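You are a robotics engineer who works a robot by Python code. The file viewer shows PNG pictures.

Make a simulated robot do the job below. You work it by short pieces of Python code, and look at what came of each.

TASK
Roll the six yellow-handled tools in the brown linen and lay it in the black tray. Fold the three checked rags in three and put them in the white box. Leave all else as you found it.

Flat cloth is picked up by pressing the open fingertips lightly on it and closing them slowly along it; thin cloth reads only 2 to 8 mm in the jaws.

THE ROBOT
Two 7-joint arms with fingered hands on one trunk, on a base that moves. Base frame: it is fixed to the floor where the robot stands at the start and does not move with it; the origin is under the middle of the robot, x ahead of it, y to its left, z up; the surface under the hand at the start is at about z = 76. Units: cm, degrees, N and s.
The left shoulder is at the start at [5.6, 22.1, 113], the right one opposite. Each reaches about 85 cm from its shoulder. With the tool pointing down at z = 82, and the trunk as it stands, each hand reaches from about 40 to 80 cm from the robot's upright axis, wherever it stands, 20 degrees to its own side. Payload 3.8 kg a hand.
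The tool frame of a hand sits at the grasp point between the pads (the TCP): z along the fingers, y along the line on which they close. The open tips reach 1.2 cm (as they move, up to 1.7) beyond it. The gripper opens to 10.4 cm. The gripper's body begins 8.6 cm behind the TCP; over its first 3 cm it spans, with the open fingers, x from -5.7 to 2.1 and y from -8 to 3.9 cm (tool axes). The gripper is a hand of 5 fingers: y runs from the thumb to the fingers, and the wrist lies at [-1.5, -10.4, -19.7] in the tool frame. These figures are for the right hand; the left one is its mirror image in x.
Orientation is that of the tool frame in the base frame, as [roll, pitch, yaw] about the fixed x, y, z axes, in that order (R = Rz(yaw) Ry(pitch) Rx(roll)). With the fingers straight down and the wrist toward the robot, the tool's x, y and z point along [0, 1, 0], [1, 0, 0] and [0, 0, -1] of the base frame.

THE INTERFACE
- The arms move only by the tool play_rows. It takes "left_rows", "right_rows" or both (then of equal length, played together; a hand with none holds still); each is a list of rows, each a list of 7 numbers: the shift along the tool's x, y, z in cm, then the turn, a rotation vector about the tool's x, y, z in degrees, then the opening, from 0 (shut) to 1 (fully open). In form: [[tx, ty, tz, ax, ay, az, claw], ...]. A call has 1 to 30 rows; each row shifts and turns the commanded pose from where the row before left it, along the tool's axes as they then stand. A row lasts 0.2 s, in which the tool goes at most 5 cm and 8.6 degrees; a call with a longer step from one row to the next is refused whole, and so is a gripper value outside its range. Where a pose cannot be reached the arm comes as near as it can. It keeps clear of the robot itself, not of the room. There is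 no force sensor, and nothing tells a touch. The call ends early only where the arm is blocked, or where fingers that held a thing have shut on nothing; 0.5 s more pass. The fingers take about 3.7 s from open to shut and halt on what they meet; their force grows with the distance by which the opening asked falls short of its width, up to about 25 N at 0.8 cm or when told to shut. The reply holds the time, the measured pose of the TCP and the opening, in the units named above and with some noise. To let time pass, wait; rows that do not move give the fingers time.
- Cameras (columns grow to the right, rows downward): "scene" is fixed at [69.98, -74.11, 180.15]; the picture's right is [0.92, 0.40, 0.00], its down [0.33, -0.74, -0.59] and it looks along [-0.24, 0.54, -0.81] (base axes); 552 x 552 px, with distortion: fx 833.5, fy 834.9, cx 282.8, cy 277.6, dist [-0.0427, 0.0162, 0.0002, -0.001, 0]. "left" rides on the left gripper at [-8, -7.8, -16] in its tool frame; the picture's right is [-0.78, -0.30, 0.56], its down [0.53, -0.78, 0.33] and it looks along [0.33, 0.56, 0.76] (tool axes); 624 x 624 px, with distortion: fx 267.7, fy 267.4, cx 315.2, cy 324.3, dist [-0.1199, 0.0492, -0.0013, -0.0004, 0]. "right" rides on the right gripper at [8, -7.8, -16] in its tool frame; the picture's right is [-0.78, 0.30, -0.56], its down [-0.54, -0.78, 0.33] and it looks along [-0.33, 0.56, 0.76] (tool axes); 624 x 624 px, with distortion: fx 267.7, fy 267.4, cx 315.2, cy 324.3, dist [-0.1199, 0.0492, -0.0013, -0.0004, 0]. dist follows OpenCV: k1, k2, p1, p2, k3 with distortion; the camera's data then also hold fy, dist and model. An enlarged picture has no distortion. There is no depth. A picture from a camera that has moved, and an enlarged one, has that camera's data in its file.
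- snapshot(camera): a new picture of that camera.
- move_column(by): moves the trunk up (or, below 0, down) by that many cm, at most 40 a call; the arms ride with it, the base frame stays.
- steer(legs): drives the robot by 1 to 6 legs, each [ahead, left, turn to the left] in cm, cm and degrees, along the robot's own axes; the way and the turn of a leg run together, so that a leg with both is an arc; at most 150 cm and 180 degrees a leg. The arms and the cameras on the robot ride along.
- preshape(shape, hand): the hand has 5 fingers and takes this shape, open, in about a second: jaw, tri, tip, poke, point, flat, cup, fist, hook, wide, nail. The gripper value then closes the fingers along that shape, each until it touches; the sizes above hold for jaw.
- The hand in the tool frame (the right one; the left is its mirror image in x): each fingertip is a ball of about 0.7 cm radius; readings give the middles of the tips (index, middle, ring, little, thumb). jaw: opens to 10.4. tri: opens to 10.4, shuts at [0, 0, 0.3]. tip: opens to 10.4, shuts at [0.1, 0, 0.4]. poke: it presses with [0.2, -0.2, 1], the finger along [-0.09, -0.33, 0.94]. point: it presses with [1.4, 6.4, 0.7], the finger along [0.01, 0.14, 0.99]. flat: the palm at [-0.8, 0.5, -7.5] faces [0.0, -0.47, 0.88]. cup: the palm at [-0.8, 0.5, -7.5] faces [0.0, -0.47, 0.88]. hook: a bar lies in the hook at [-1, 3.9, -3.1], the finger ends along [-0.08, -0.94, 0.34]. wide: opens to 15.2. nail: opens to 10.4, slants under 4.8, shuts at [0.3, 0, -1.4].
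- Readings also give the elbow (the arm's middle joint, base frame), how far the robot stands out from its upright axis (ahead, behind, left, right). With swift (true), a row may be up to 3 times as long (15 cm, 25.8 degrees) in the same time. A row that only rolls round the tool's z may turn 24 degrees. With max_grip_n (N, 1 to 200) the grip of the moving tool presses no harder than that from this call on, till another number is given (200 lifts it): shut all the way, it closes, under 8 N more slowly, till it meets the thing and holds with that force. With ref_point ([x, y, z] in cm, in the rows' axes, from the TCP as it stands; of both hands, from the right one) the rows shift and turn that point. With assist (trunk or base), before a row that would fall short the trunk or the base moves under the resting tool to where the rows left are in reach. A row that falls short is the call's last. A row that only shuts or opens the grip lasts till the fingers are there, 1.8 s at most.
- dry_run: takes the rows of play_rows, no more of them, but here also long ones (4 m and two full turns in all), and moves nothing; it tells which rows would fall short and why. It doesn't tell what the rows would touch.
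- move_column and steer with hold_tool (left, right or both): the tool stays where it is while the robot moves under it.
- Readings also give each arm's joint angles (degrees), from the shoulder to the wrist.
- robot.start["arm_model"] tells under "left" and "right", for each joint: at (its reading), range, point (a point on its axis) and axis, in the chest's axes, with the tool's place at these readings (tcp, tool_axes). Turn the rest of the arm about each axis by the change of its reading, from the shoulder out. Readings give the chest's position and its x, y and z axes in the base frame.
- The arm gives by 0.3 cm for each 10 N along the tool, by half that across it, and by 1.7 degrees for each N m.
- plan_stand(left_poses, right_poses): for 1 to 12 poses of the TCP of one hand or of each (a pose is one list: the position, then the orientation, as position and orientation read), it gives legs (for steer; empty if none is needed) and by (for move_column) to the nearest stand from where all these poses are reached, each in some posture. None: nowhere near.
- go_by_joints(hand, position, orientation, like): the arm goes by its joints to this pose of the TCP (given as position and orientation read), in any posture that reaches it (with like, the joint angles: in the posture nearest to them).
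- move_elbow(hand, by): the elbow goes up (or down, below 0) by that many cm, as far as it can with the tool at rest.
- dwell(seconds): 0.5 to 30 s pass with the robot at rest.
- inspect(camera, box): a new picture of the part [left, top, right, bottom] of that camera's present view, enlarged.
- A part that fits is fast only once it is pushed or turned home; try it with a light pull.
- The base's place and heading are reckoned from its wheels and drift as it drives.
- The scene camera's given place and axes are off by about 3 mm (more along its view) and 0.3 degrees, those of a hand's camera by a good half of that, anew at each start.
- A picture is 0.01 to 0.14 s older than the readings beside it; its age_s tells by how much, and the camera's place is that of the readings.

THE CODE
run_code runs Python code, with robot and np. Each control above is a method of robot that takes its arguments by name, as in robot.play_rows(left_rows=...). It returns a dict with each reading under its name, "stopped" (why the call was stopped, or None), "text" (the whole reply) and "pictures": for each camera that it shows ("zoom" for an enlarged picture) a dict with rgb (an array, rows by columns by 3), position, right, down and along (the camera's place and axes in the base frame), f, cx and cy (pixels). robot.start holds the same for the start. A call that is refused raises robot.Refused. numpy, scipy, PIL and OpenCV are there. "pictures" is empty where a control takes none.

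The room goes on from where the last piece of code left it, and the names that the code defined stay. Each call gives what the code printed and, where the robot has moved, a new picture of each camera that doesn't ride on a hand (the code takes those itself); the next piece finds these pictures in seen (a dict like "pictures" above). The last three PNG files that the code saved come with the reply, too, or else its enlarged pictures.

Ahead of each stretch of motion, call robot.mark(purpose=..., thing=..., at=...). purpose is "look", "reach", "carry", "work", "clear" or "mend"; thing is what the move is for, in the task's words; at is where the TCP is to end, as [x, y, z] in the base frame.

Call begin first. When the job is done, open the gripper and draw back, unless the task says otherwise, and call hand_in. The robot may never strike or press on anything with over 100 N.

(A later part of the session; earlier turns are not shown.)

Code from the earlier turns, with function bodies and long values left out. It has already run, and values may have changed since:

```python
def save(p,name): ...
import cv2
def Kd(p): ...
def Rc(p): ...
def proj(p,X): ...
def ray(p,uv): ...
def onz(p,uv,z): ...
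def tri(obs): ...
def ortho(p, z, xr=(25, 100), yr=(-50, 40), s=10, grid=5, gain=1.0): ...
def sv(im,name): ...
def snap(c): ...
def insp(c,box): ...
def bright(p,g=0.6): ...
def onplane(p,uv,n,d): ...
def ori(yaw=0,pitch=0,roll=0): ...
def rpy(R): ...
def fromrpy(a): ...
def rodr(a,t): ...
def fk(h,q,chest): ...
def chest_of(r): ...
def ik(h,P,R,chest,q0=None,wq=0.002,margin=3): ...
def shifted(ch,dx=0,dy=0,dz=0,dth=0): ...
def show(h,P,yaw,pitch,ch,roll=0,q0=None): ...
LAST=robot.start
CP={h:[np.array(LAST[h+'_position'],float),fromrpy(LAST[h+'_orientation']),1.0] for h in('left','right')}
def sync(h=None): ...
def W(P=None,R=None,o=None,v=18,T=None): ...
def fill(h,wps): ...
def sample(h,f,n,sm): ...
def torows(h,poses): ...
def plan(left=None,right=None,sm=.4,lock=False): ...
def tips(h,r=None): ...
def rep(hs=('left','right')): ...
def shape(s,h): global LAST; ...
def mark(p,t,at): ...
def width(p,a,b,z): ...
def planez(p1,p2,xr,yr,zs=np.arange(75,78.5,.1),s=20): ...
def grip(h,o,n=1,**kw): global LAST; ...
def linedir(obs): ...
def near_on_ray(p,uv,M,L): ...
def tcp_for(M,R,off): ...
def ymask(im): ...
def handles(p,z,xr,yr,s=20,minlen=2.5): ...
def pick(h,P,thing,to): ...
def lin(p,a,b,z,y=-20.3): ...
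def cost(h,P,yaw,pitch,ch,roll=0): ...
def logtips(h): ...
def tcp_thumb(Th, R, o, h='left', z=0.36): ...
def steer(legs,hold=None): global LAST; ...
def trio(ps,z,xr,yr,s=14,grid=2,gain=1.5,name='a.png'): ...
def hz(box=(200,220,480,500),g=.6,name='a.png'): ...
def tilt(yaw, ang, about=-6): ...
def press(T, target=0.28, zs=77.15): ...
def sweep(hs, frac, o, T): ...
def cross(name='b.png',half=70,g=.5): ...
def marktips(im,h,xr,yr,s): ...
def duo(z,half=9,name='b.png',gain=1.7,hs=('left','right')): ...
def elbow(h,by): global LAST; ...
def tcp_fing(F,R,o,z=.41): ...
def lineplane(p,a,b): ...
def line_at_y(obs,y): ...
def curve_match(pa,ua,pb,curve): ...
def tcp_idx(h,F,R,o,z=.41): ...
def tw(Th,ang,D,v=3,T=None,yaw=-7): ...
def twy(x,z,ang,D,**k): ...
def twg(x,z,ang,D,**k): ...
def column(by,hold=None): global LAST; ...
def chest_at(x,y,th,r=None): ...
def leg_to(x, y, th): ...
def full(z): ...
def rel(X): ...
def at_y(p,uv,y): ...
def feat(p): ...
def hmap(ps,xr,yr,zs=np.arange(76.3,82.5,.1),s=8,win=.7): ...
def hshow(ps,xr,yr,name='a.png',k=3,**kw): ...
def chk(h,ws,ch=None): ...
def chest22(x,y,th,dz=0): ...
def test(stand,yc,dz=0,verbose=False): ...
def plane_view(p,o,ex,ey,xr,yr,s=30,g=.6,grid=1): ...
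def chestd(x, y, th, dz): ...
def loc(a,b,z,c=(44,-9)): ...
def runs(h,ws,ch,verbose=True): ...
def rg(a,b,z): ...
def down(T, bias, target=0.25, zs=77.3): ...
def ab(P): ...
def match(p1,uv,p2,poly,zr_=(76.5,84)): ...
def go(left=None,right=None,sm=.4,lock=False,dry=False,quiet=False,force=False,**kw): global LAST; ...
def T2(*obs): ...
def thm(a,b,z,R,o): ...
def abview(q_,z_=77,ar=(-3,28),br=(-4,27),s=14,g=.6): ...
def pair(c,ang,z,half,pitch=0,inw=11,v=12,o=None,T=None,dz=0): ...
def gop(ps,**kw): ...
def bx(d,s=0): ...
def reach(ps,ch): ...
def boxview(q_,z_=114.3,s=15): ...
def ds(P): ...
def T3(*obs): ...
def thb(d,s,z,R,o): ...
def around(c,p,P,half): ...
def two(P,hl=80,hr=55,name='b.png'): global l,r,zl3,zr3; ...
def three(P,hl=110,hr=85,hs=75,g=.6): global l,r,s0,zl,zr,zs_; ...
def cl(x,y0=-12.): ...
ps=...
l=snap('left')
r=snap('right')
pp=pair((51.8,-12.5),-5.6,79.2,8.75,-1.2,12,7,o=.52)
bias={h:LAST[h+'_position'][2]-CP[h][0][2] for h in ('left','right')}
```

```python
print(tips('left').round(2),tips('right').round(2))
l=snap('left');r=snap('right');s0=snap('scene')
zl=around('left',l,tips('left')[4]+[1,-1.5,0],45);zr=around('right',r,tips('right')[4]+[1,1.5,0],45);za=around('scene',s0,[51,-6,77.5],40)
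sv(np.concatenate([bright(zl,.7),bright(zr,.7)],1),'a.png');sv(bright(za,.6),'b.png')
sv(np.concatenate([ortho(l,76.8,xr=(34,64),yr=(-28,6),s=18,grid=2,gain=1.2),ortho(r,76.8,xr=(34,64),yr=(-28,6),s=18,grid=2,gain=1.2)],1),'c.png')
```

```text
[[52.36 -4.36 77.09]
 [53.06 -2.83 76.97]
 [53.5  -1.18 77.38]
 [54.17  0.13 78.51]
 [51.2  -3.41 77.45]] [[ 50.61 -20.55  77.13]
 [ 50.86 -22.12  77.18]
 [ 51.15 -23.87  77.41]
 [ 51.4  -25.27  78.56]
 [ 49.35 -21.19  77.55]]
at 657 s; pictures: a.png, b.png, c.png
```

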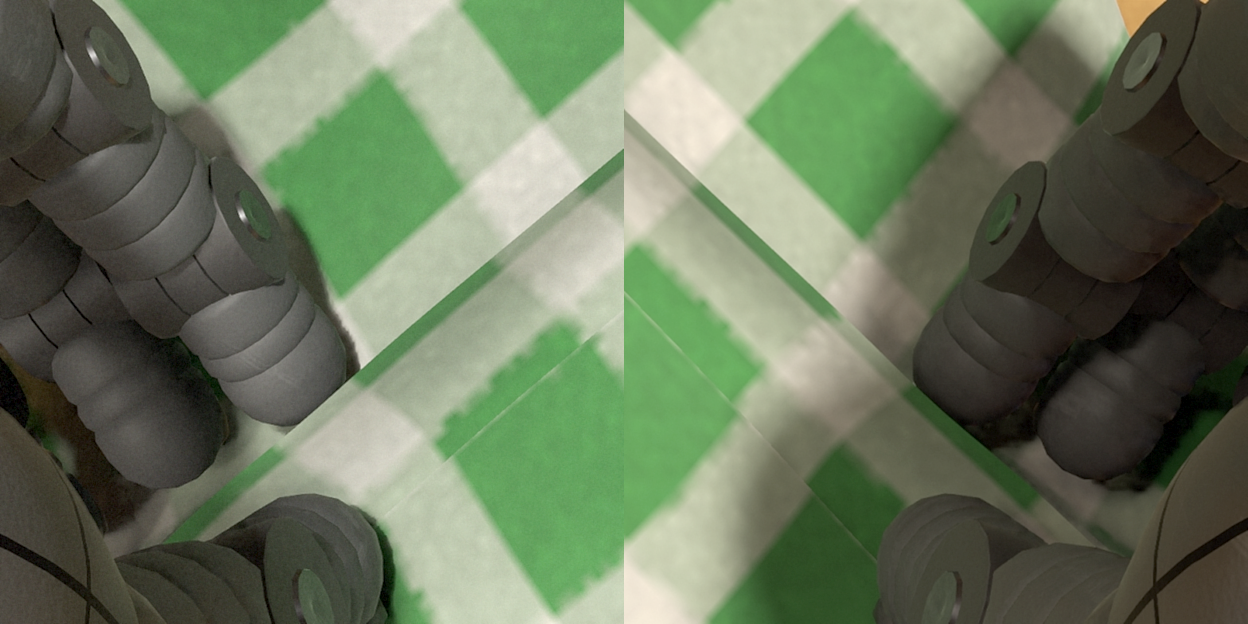

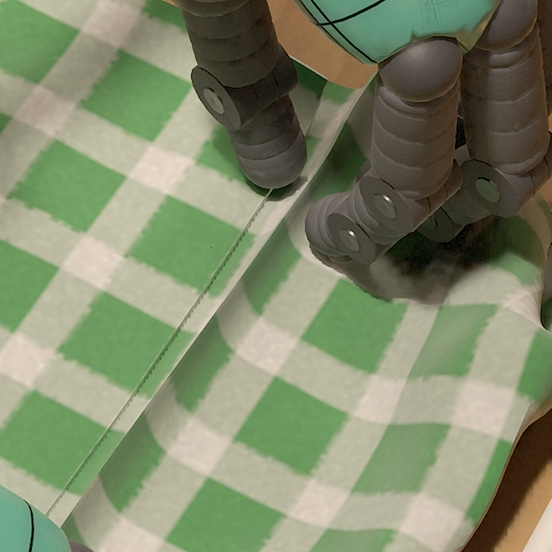

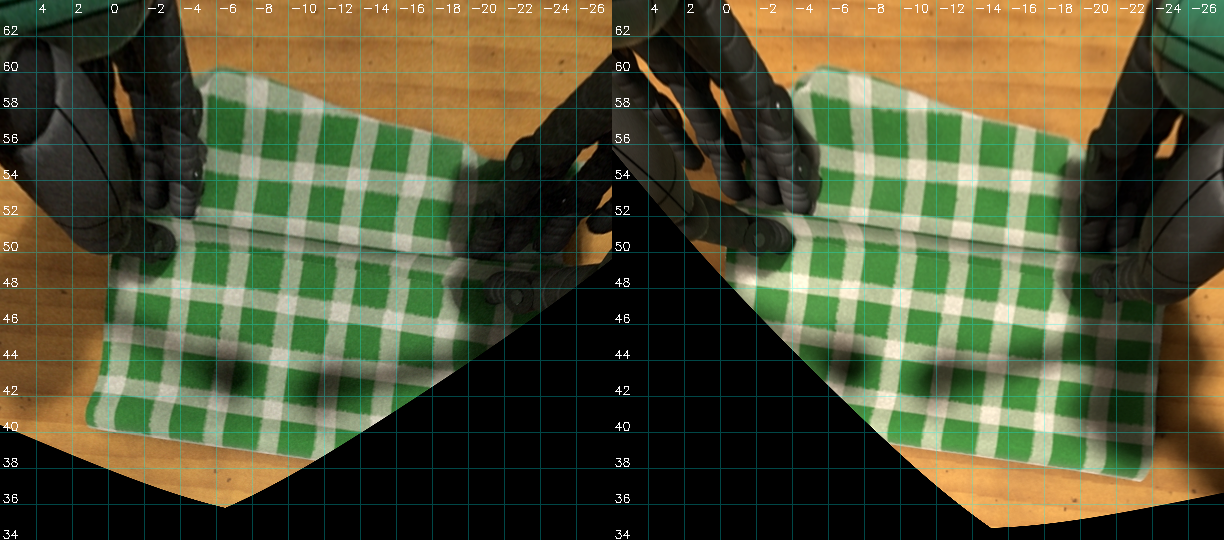

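```python
mark('mend','green rag',[48.6,-21.3,77.4])
I={h:tips(h)[0].copy() for h in ('left','right')}
def at_index(h,Ixy,z,pitch,o,ang=-5.6,inw=12,**k):
    s=-1 if h=='left' else 1;R=tilt(ang+s*inw,pitch,ang)
    P=np.array([*Ixy,z])-R@np.array([s*.6,.7+o*5.2,.4]);return W(P,R,o,**k)
off={h:np.array(LAST[h+'_position'][:2])-CP[h][0][:2] for h in I}
ws={h:[at_index(h,I[h][:2]-off[h],I[h][2]-bias[h]+.0,-8,.29,T=1.0),at_index(h,I[h][:2]-off[h],I[h][2]-bias[h]-.1,2.5,.29,T=.8)] for h in I}
go(**ws,lock=True,sm=0)
print({h:round(LAST[h+'_position'][2]-CP[h][0][2]-bias[h],2) for h in bias});print(tips('left').round(2),tips('right').round(2))
a,b=hz((240,280,420,460))
```

```text
t 659.1
left pos [50.4, -3.06, 77.54] err [ 0.08 -0.01  0.43] [-0.  -0.3 -0.2] open 3.0 q [19.3, 25.9, -47.0, 100.2, 2.4, -61.9, 43.9] elbow [20.29, 27.9, 98.22]
   tips [[-0.63, 2.2, 0.41], [1.09, 2.22, 0.43], [2.81, 2.2, 0.03], [4.17, 2.51, -1.22], [-0.05, -2.1, 0.23]]
right pos [48.44, -21.3, 77.67] err [-0.12  0.18  0.56] [ 0.  -0.1  0. ] open 3.03 q [36.1, 42.3, -66.1, 100.5, 17.1, -51.1, 50.8] elbow [13.0, -44.51, 104.7]
   tips [[0.51, 2.21, 0.39], [-1.12, 2.2, 0.35], [-2.71, 2.31, 0.1], [-4.18, 2.47, -1.19], [-0.07, -2.37, 0.31]]
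{'left': np.float64(0.24), 'right': np.float64(0.33)}
[[52.32 -4.33 77.23]
 [52.86 -2.7  77.23]
 [53.35 -1.06 77.64]
 [54.    0.15 78.92]
 [48.4  -2.47 77.21]] [[ 50.59 -20.55  77.37]
 [ 50.76 -22.17  77.43]
 [ 51.04 -23.74  77.69]
 [ 51.31 -25.17  79.  ]
 [ 46.11 -21.64  77.26]]
at 659 s; pictures: scene, a.png
```

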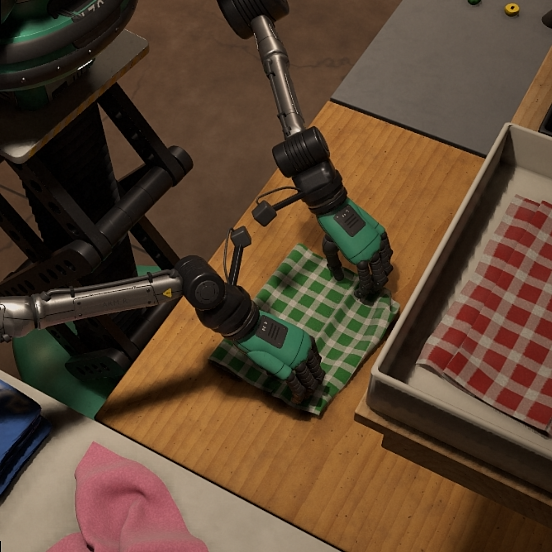

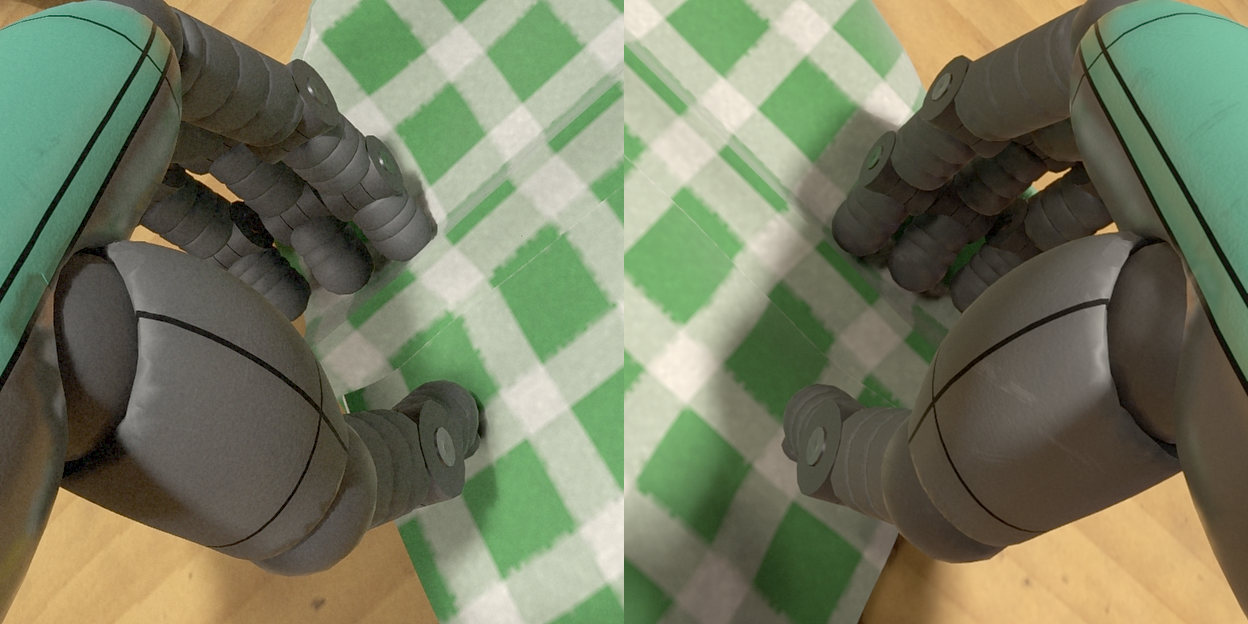

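```python
def tv(z=76.6,xr=(42,58),g=.6):
    l=snap('left');r=snap('right');out=[]
    for p,h,yr in ((around('left',l,[*LAST['left_position'][:2],77]+np.array([0,-3,0]),110),'left',None),(around('right',r,[*LAST['right_position'][:2],77]+np.array([0,3,0]),110),'right',None)):
        c=np.array(LAST[h+'_position']);y0=-c[1]+(-4 if h=='left' else -11);x0=c[0]-7;s=38
        im=plane_view(p,[0,0,z],[0,-1,0],[1,0,0],(y0,y0+15),(x0,x0+14),s=s,g=g)
        for t in tips(h)[[0,1,2,4]]: cv2.circle(im,(int((-t[1]-y0)*s),int((x0+14-t[0])*s)),5,(255,0,0),-1)
        out.append(im[:530,:568])
    sv(np.concatenate(out,1),'a.png')
tv()
```

```text
at 659 s; pictures: a.png
```

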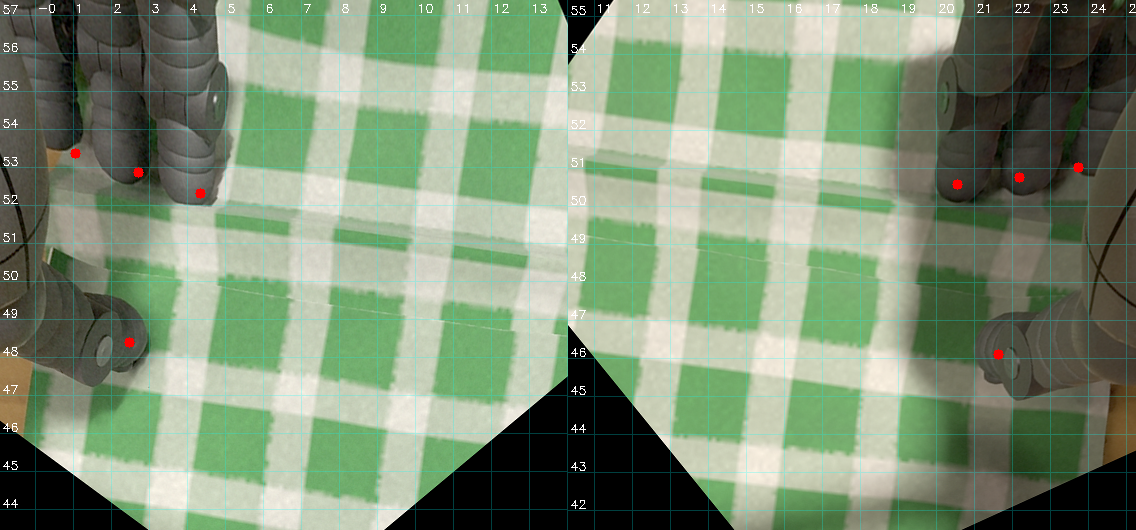

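```python
mark('mend','green rag',[48.8,-21.3,77.4])
hem={'left':np.array([50.15,-2.5]),'right':np.array([47.8,-21.6])}
ws={}
for h in hem:
    s=-1 if h=='left' else 1;R=tilt(-6.5+s*10,.6,-6.5);o=.56
    Th=np.array([hem[h][0]-2.9,hem[h][1]+.25-s*0.0,78.9]);P=tcp_thumb(Th,R,o)
    ws[h]=[W(CP[h][0]+[0,0,1.6],o=.33,v=5),W(P,R,o,T=1.0)]
go(**ws,lock=True,sm=.2);tv()
```

```text
t 661.3
left pos [50.84, -3.29, 79.49] err [ 0.13 -0.01  0.19] [ 0.1 -0.  -0.3] open 5.73 q [21.3, 25.1, -45.7, 101.7, 5.7, -67.1, 42.5] elbow [21.19, 27.41, 98.3]
   tips [[-0.58, 3.58, 0.42], [1.08, 3.62, 0.38], [2.86, 3.6, 0.0], [4.28, 3.91, -1.15], [0.01, -3.75, 0.28]]
right pos [48.43, -21.04, 79.51] err [-0.07  0.09  0.21] [ 0.1 -0.1  0.1] open 5.76 q [38.4, 42.5, -66.1, 103.2, 19.6, -56.5, 52.9] elbow [13.69, -44.81, 105.3]
   tips [[0.58, 3.57, 0.41], [-1.01, 3.62, 0.43], [-2.81, 3.61, 0.04], [-4.25, 3.9, -1.16], [0.03, -3.7, 0.26]]
at 661 s; pictures: scene, a.png
```

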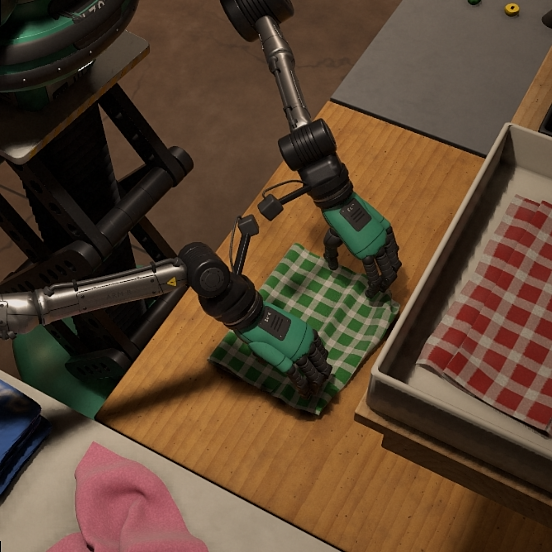

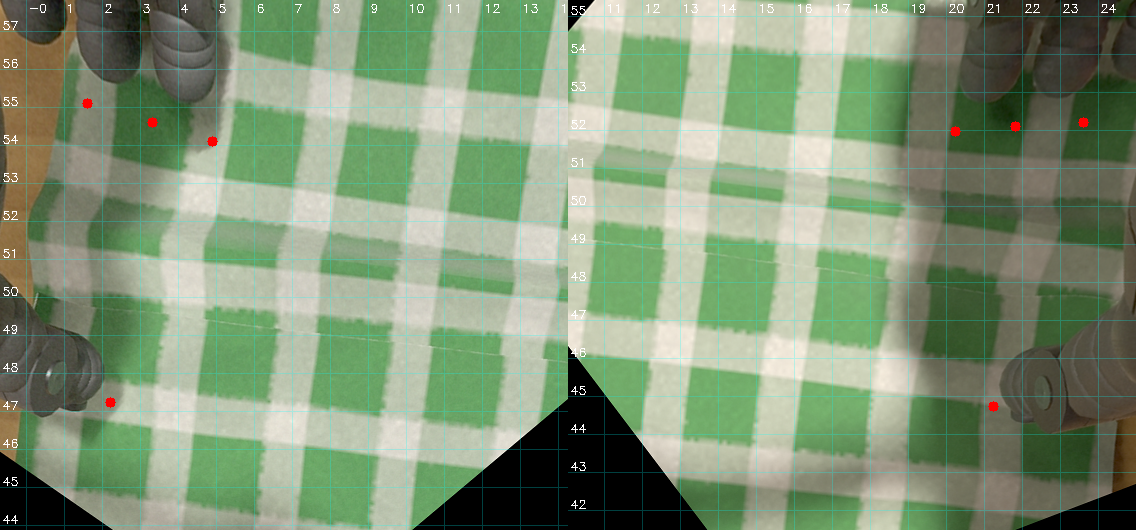

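```python
go(left=[W(CP['left'][0]*[1,1,0]+[-.45,0,77.0],v=3.5)],right=[W(CP['right'][0]*[1,1,0]+[.1,0,77.03],v=3.5)],lock=True,sm=0)
pr={h:round(LAST[h+'_position'][2]-CP[h][0][2]-bias[h],2) for h in bias};print(pr);print(tips('left').round(2),tips('right').round(2))
mark('work','green rag',[47,-21.3,77.4])
if all(.2<v<.55 for v in pr.values()):
    sweep(['left','right'],-.6,.34,1.4);print({h:round(LAST[h+'_position'][2]-CP[h][0][2]-bias[h],2) for h in bias})
a,b=hz((200,250,440,490))
```

```text
t 662.6
left pos [50.43, -3.36, 77.43] err [ 0.17 -0.08  0.43] [ 0.1 -0.  -0.3] open 5.73 q [20.1, 24.5, -46.4, 99.1, 4.1, -64.1, 43.3] elbow [20.59, 27.2, 98.0]
   tips [[-0.58, 3.58, 0.42], [1.08, 3.62, 0.38], [2.86, 3.6, 0.0], [4.28, 3.91, -1.15], [0.13, -3.71, 0.25]]
right pos [48.6, -21.08, 77.59] err [-0.    0.05  0.56] [ 0.1 -0.4  0.1] open 5.79 q [37.2, 41.1, -66.5, 99.8, 17.8, -53.8, 53.0] elbow [13.58, -44.11, 104.59]
   tips [[0.58, 3.57, 0.41], [-1.13, 3.44, 0.42], [-2.79, 3.65, -0.09], [-4.25, 3.9, -1.16], [-0.03, -3.86, 0.31]]
{'left': np.float64(0.24), 'right': np.float64(0.33)}
[[53.69 -4.95 77.05]
 [54.21 -3.37 77.09]
 [54.7  -1.66 77.48]
 [55.4  -0.39 78.64]
 [46.92 -2.16 77.14]] [[ 52.13 -20.28  77.24]
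 [ 52.11 -21.99  77.23]
 [ 52.42 -23.64  77.74]
 [ 52.74 -25.08  78.82]
 [ 44.76 -21.35  77.21]]
t 667.7
left pos [49.76, -3.19, 77.33] err [ 0.16 -0.11  0.33] [-0.1 -0.3 -0.3] open 2.76 q [18.8, 25.2, -46.4, 100.6, 3.2, -63.9, 44.0] elbow [20.1, 27.6, 97.91]
   tips [[-0.57, 1.67, 0.3], [1.09, 2.09, 0.22], [2.75, 1.85, -0.03], [4.3, 2.05, -1.22], [-0.11, -1.26, 0.06]]
right pos [47.87, -21.07, 77.45] err [-0.05  0.1   0.42] [-0.1 -0.3 -0.3] open 2.49 q [36.2, 41.6, -66.4, 101.2, 16.5, -54.6, 54.2] elbow [13.18, -44.3, 104.5]
   tips [[0.61, 1.76, 0.23], [-1.11, 2.02, 0.37], [-2.83, 1.8, -0.01], [-4.32, 2.04, -1.21], [0.2, -0.86, 0.03]]
{'left': np.float64(0.14), 'right': np.float64(0.19)}
at 668 s; pictures: scene, a.png
```

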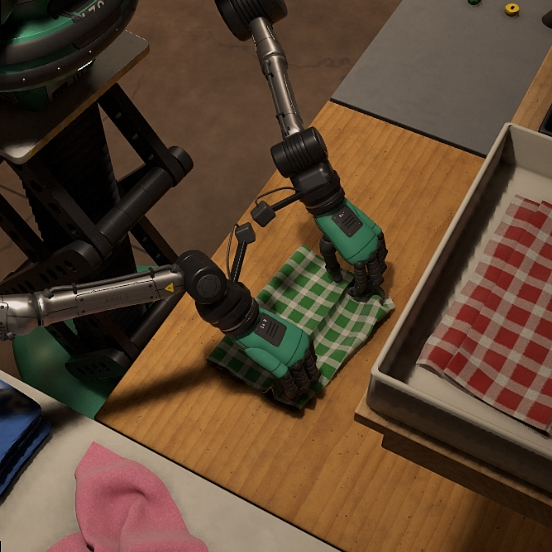

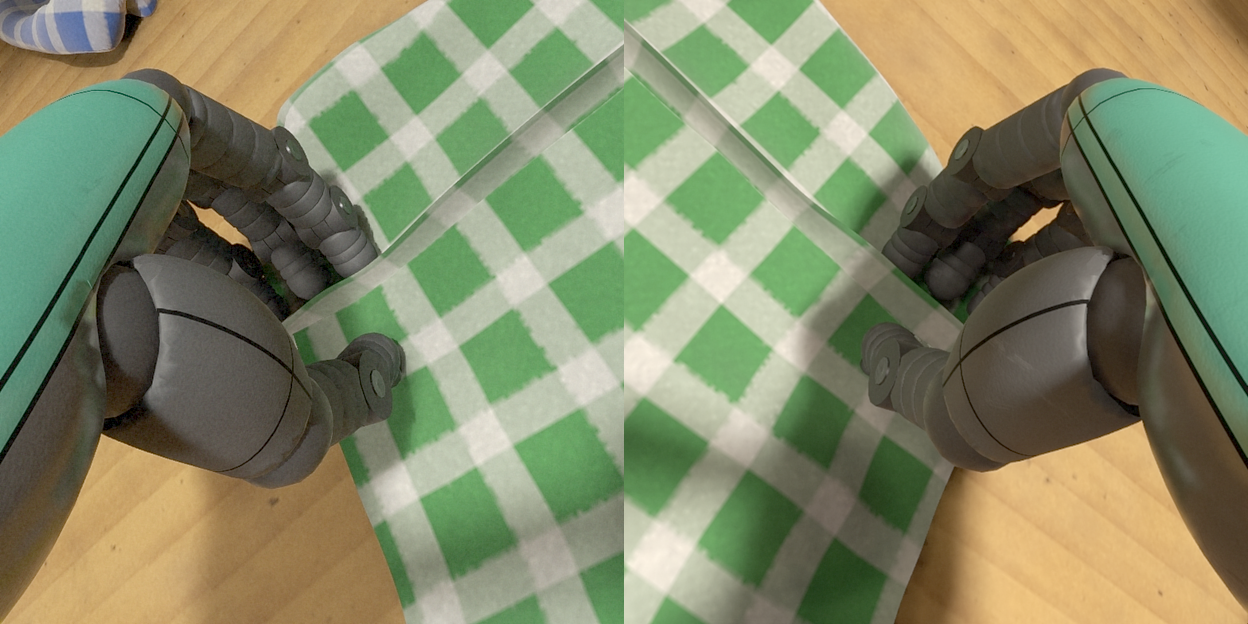

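```python
ws={}
for h in ('left','right'):
    s=-1 if h=='left' else 1;R=tilt(-6.5+s*10,3.5,-6.5);y_=R[:,1]*[1,1,0];P0=CP[h][0]
    ws[h]=[W(P0+[0,0,-.1],R,T=.4),W(P0+[0,0,-.14]-y_*.7,R,o=.12,T=1.0),W(P0+[0,0,-.05]-y_*.9,R,o=0,T=.6)]
go(**ws,lock=True,sm=0);print(tips('left').round(2),tips('right').round(2))
a,b=hz((240,280,420,460))
```

```text
t 670.9
left pos [48.88, -3.0, 77.43] err [ 0.14 -0.17  0.48] [-0.4 -0.3 -0.3] open 0.81 q [15.9, 26.5, -46.6, 103.4, -1.3, -62.0, 46.3] elbow [18.82, 28.4, 97.72]
   tips [[-0.48, 1.31, 0.41], [1.01, 1.05, 0.12], [2.8, 0.83, -0.02], [4.28, 1.01, -1.12], [-0.09, 0.13, -0.02]]
right pos [47.0, -21.03, 77.46] err [-0.02  0.2   0.48] [ 0.1 -0.2  0. ] open 0.75 q [33.5, 43.3, -66.1, 104.0, 11.2, -53.2, 57.1] elbow [11.89, -44.79, 104.29]
   tips [[0.4, 1.37, 0.42], [-1.07, 1.1, 0.34], [-2.78, 0.7, -0.03], [-4.37, 0.95, -1.16], [0.03, 0.04, -0.07]]
[[50.02 -3.84 77.11]
 [50.18 -2.34 77.39]
 [50.48 -0.56 77.52]
 [51.01  0.82 78.64]
 [48.98 -3.12 77.46]] [[ 48.37 -20.55  77.13]
 [ 48.18 -22.03  77.2 ]
 [ 47.86 -23.76  77.56]
 [ 48.14 -25.33  78.72]
 [ 47.03 -21.    77.53]]
at 671 s; pictures: scene, a.png
```

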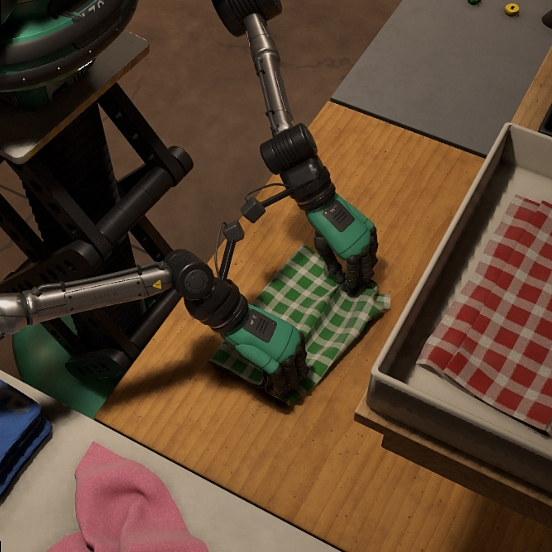

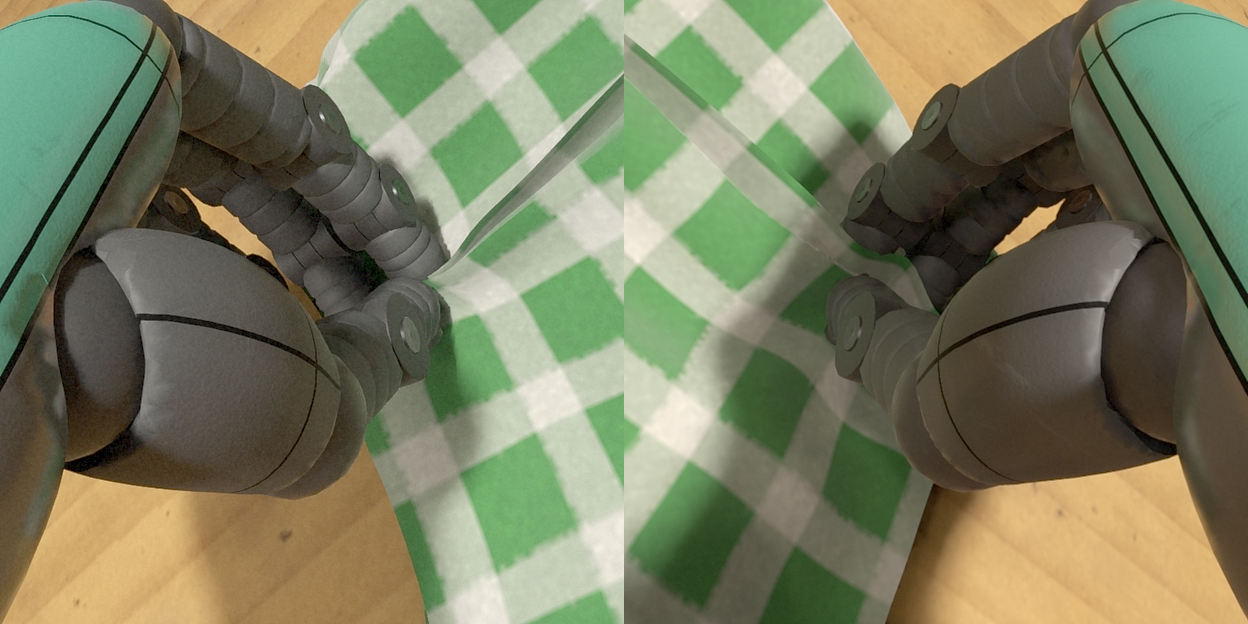

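```python
mark('carry','green rag',[47,-21,93])
go(**{h:[W(CP[h][0]+[0,0,2],v=4),W(CP[h][0]+[0,0,6.5],v=8)] for h in ('left','right')},lock=True,sm=.2)
a,b=hz((200,230,480,510))
s0=snap('scene');sv(bright(around('scene',s0,[46,-13,80],115),.55),'b.png')
```

```text
t 673.2
left pos [48.84, -2.79, 83.6] err [0.1  0.04 0.15] [-0.1 -0.1 -0.3] open 0.21 q [18.7, 28.4, -44.7, 112.7, 3.5, -72.1, 44.1] elbow [20.19, 29.21, 98.49]
   tips [[-1.21, 1.16, 0.55], [1.11, 0.77, 0.31], [2.81, 0.36, -0.02], [4.3, 0.58, -1.24], [-0.24, 0.21, -0.16]]
right pos [46.93, -21.13, 83.72] err [-0.09  0.1   0.24] [ 0.   0.  -0.1] open 0.72 q [37.8, 47.1, -64.2, 113.2, 18.0, -61.2, 55.3] elbow [12.4, -46.41, 106.41]
   tips [[0.61, 1.23, 0.39], [-1.07, 1.1, 0.34], [-2.65, 0.61, -0.06], [-4.37, 0.95, -1.16], [0.03, 0.04, -0.07]]
at 673 s; pictures: scene, a.png, b.png
```

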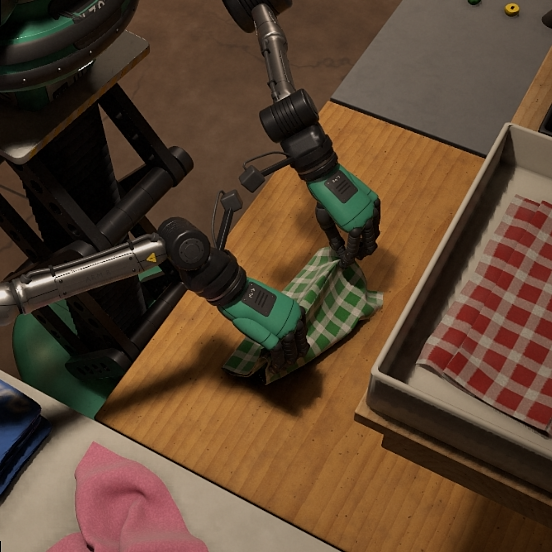

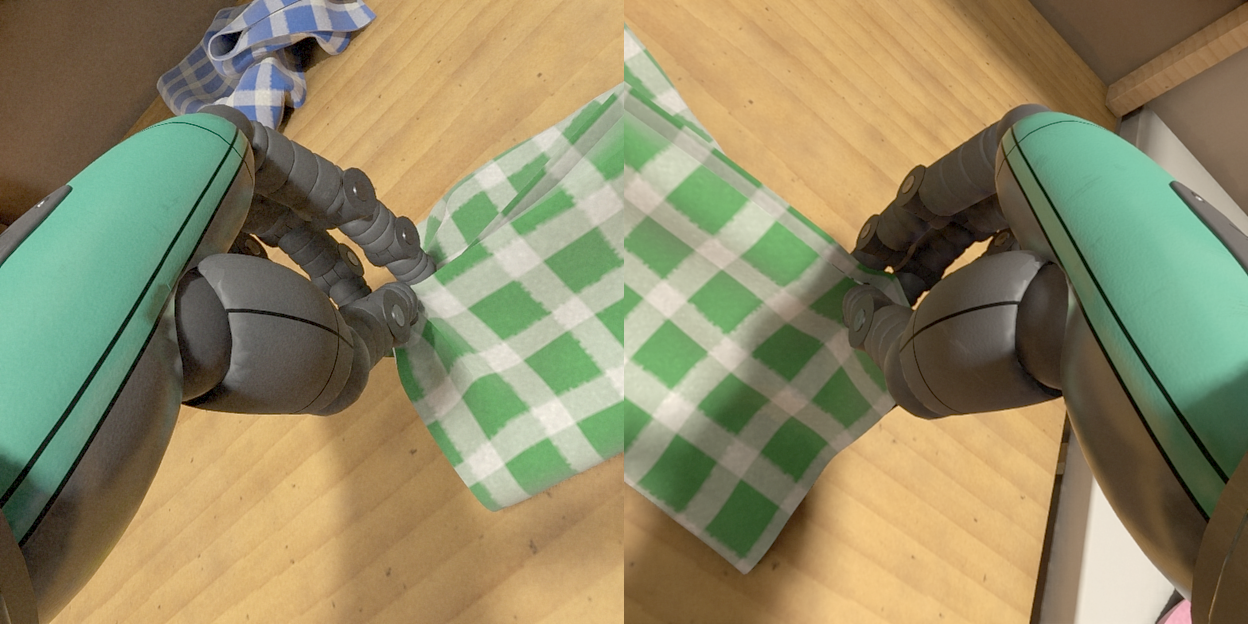

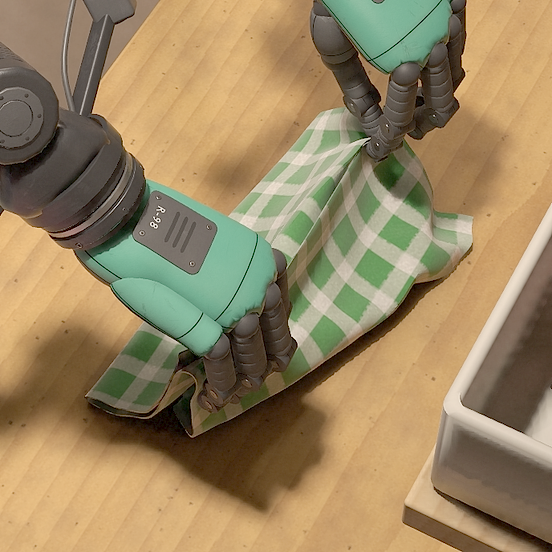

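```python
three(np.array(LAST['left_position'])+[0,-1,-1],45,50,30,.55)
```

```text
at 673 s; pictures: a.png, b.png, c.png
```

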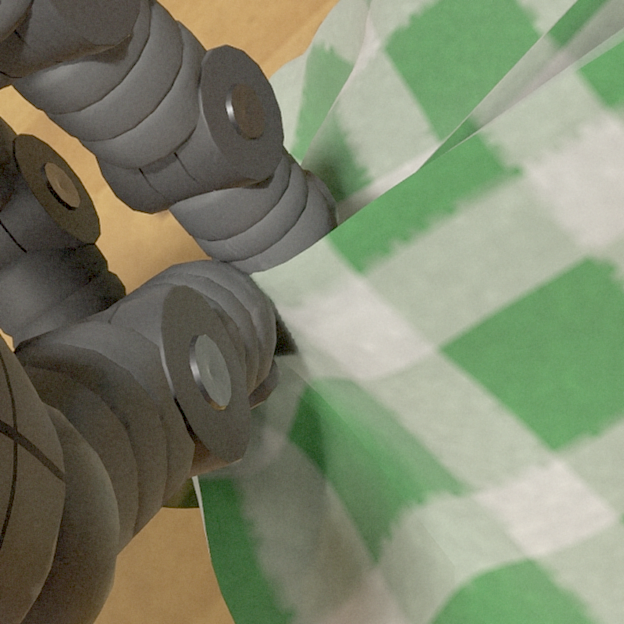

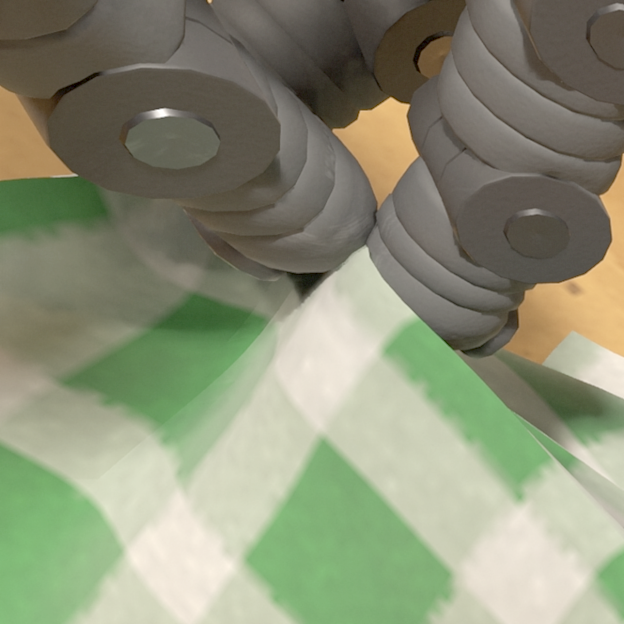

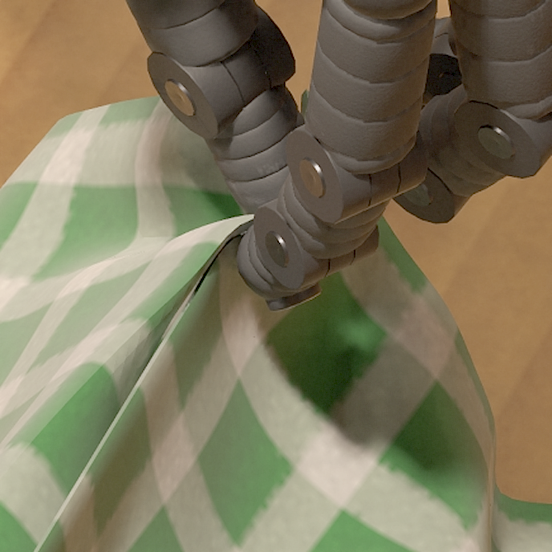

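```python
mark('mend','green rag',[48.8,-3,77.4])
PL,PR=CP['left'][0].copy(),CP['right'][0].copy();RL=tilt(-16.5,1,-6.5)
go(left=[W([PL[0],PL[1]-.2,79.9],RL,v=6),W(o=.3,T=.9)],right=[W([*PR[:2],79.2],v=6),W(T=.9)],lock=True,sm=0)
three(np.array(LAST['left_position'])+[0,-2,-2],65,70,45,.55)
```

```text
t 676.2
left pos [48.84, -3.09, 80.1] err [ 0.1  -0.06  0.2 ] [-0.1 -0.2 -0.3] open 3.03 q [18.3, 26.6, -45.5, 106.7, 3.8, -68.5, 43.8] elbow [19.9, 28.31, 98.09]
   tips [[-0.64, 2.24, 0.41], [1.12, 2.19, 0.41], [2.78, 2.3, 0.04], [4.24, 2.52, -1.15], [-0.04, -2.37, 0.33]]
right pos [46.98, -21.16, 79.44] err [-0.04  0.07  0.24] [ 0.   0.  -0.2] open 0.72 q [34.7, 44.7, -65.4, 107.2, 13.5, -56.0, 56.3] elbow [11.99, -45.41, 105.01]
   tips [[0.61, 1.23, 0.39], [-1.07, 1.1, 0.34], [-2.65, 0.61, -0.06], [-4.37, 0.95, -1.16], [0.03, 0.04, -0.07]]
at 676 s; pictures: scene, a.png, b.png, c.png
```

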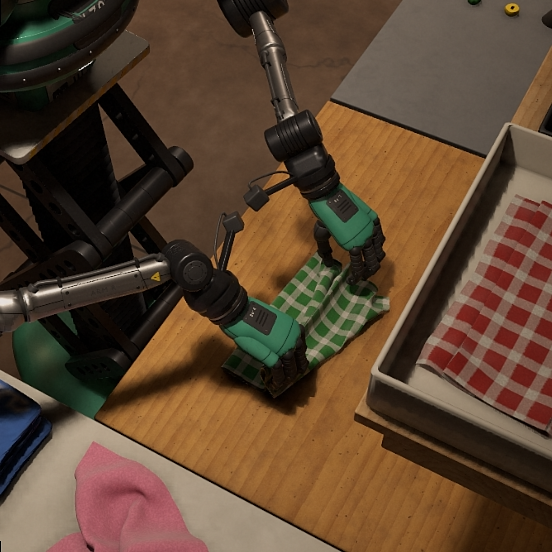

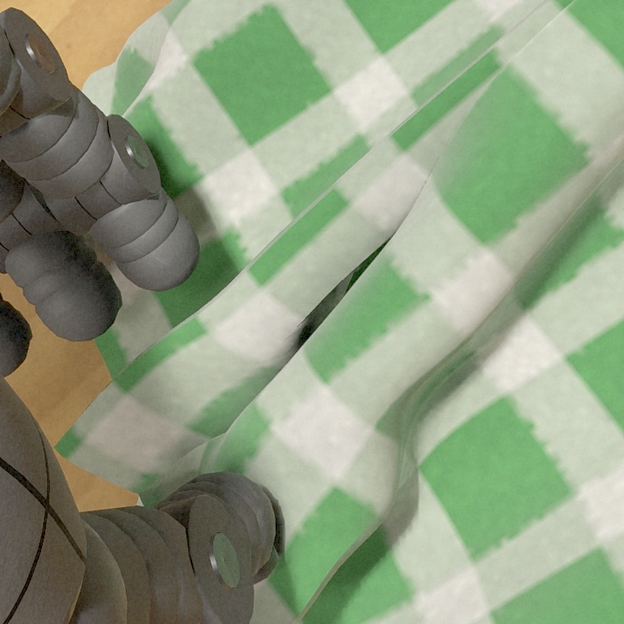

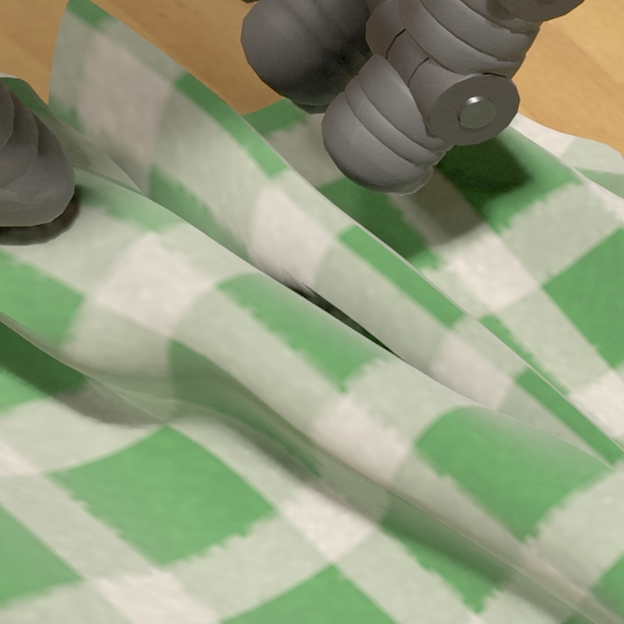

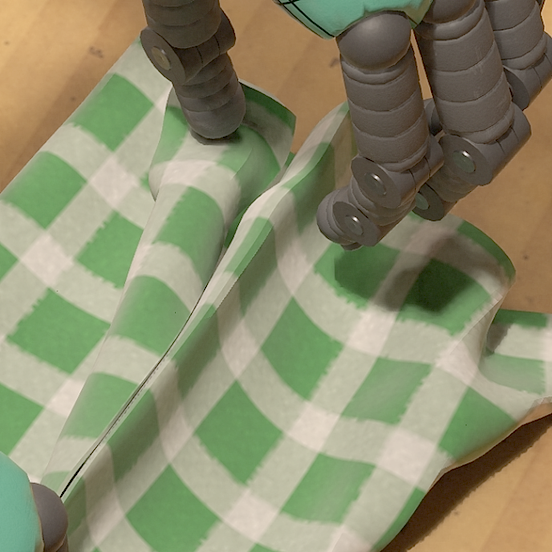

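```python
y_=RL[:,1]*[1,1,0];P0=CP['left'][0]-y_*.25
go(left=[W([P0[0],P0[1]-.3,79.4],o=.37,T=.6),W([P0[0],P0[1]-.3,77.05],v=3)],right=[W([*PR[:2],79.0],T=.6),W([*PR[:2],78.0],v=3)],lock=True,sm=.2)
print(round(LAST['left_position'][2]-CP['left'][0][2]-.2,2),tips('left').round(2))
three(np.array(LAST['left_position'])+[0,-2,0],65,70,45,.55)
```

```text
t 678.2
left pos [48.62, -3.33, 77.62] err [ 0.12 -0.08  0.57] [-0.1 -0.1 -0.3] open 3.9 q [17.9, 26.0, -47.2, 102.7, 2.2, -64.7, 45.4] elbow [19.68, 28.01, 98.0]
   tips [[-0.58, 2.72, 0.41], [1.11, 2.61, 0.42], [2.82, 2.7, 0.14], [4.18, 2.84, -1.18], [0.08, -2.68, 0.29]]
right pos [46.92, -21.17, 78.23] err [-0.1   0.06  0.23] [ 0.   0.  -0.1] open 0.72 q [33.8, 43.8, -65.8, 105.0, 12.2, -54.3, 56.6] elbow [11.9, -45.01, 104.62]
   tips [[0.61, 1.23, 0.39], [-1.07, 1.1, 0.34], [-2.65, 0.61, -0.06], [-4.37, 0.95, -1.16], [0.03, 0.04, -0.07]]
0.37 [[51.06 -4.67 77.26]
 [51.45 -3.02 77.25]
 [52.02 -1.41 77.54]
 [52.52 -0.14 78.86]
 [46.08 -2.48 77.28]]
at 678 s; pictures: scene, a.png, b.png, c.png
```

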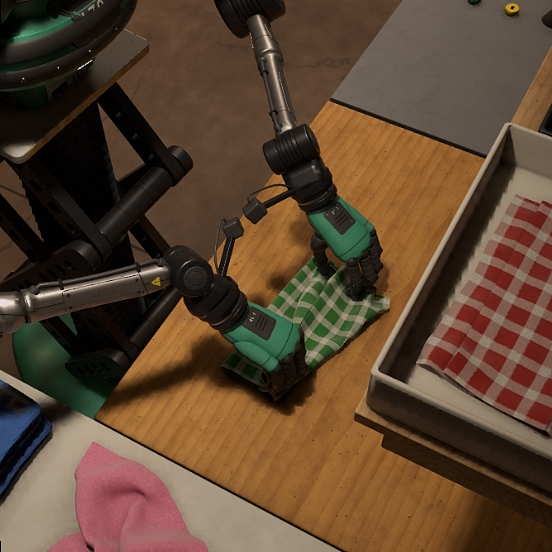

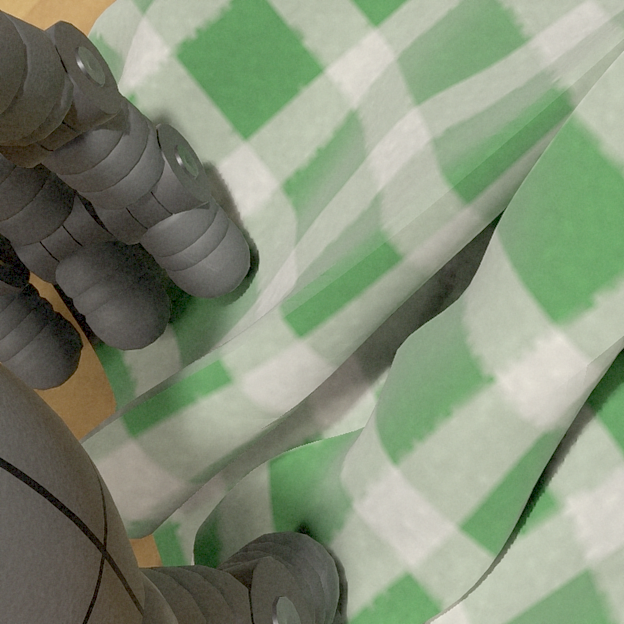

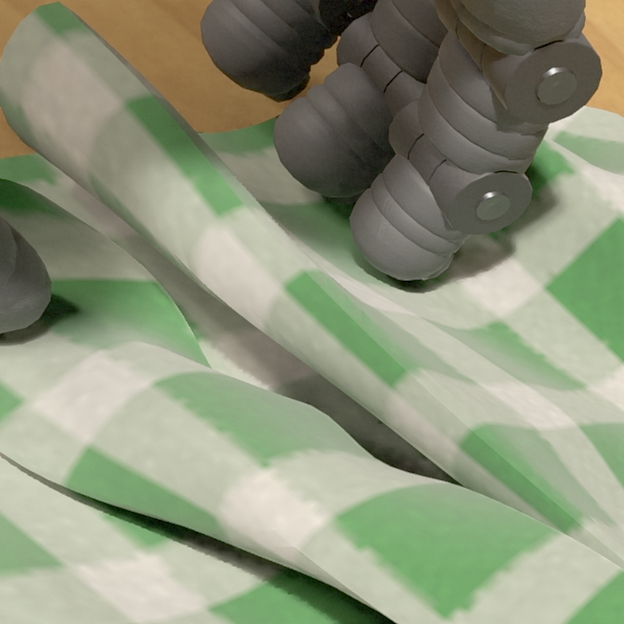

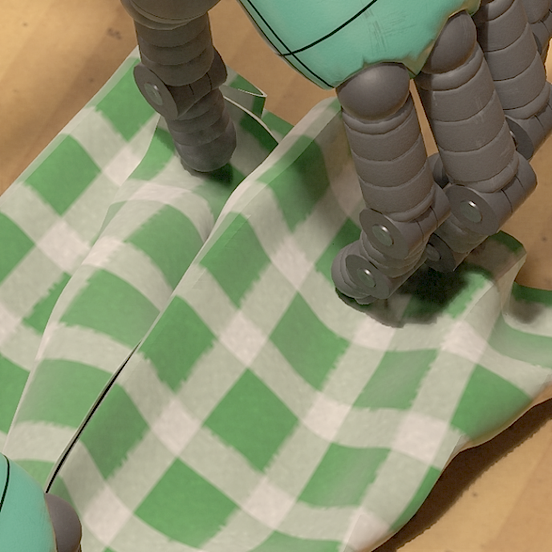

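```python
R2=tilt(-12,0,-6.5);Th=tips('left')[4]-[.12,-.08,0];P=tcp_thumb([Th[0],Th[1],76.7],R2,.76,z=.28);print(P)
go(left=[W([P[0],P[1],77.05],R2,.76,T=1.8)],sm=0)
print(round(LAST['left_position'][2]-CP['left'][0][2]-.2,2),tips('left').round(2))
three(np.array(LAST['left_position'])+[-2,-4,0],100,100,65,.55)
```

```text
[50.51382357 -3.36719598 76.98      ]
t 680.6
left pos [50.61, -3.42, 77.46] err [ 0.1  -0.05  0.41] [-0.2 -0.2 -0.3] open 8.31 q [19.9, 22.8, -46.0, 98.3, 1.5, -66.4, 47.1] elbow [20.51, 26.4, 97.82]
   tips [[-0.63, 4.62, 0.47], [1.11, 4.78, 0.41], [2.83, 4.52, -0.01], [4.17, 4.78, -1.49], [0.04, -5.29, 0.26]]
0.21 [[54.99 -5.02 77.01]
 [55.52 -3.36 77.06]
 [55.63 -1.62 77.48]
 [56.16 -0.36 78.95]
 [45.45 -2.26 77.18]]
at 681 s; pictures: scene, a.png, b.png, c.png
```

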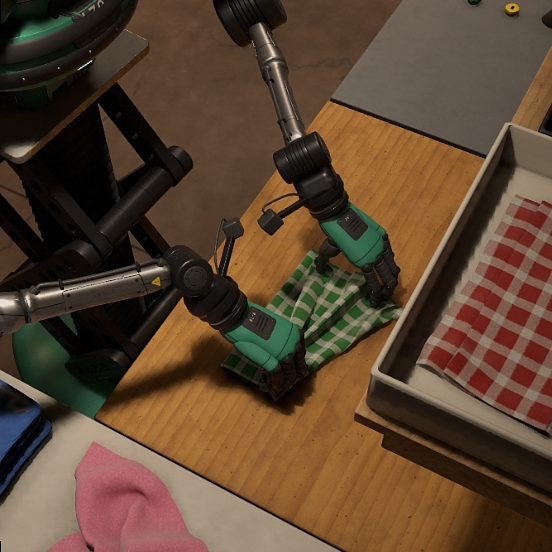

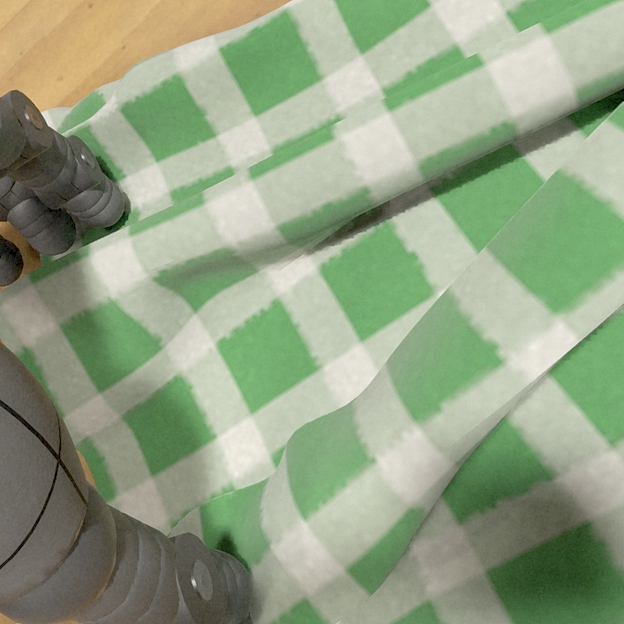

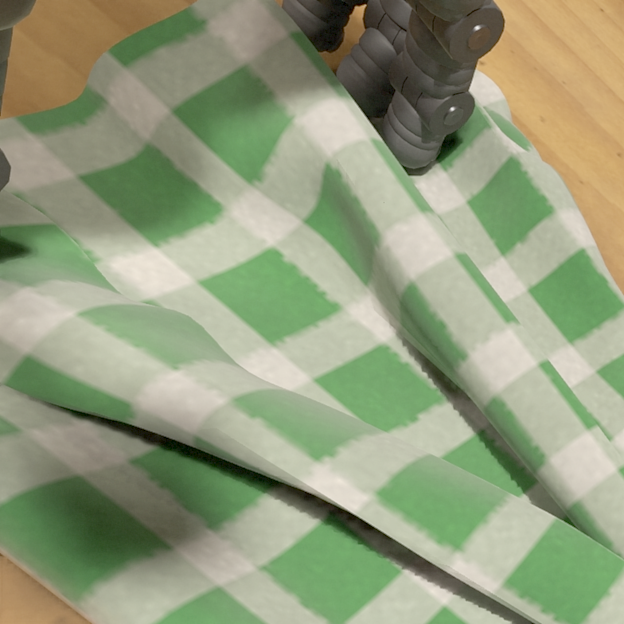

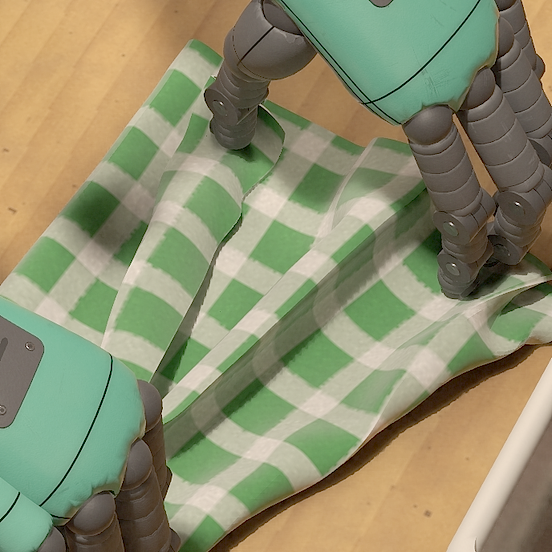

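```python
R3=tilt(-12,14,-6.5)
P=tcp_thumb([42.2,-4.6,79.6],R3,.56,z=.28)
go(left=[W(CP['left'][0]+[-.2,0,2.6],o=.72,v=6),W(P,R3,.56,v=8)],sm=.25);print(tips('left').round(2))
l=snap('left');r=snap('right');s0=snap('scene')
zs_=around('scene',s0,[46,-8,77],75);zr=around('right',r,[45,-6,77],110)
sv(np.concatenate([plane_view(p,[0,0,77.3],[0,-1,0],[1,0,0],(-3,19),(36,58),s=28,g=.6) for p in (zs_,zr)],1),'a.png')
sv(bright(zs_,.6),'b.png');sv(bright(zr,.6),'c.png')
```

```text
t 682.6
left pos [45.65, -5.3, 80.92] err [0.09 0.03 0.18] [ 0.1 -0.1 -0.2] open 5.7 q [10.7, 25.4, -51.7, 112.5, -21.4, -67.0, 58.8] elbow [16.21, 28.19, 96.81]
   tips [[-0.61, 3.55, 0.46], [1.17, 3.61, 0.4], [2.79, 3.77, 0.05], [4.3, 3.88, -1.2], [-0.07, -3.47, 0.25]]
[[49.   -6.65 81.32]
 [49.41 -4.92 81.43]
 [49.82 -3.36 81.85]
 [49.93 -1.87 83.13]
 [42.41 -4.66 79.84]]
at 683 s; pictures: scene, a.png, b.png, c.png
```

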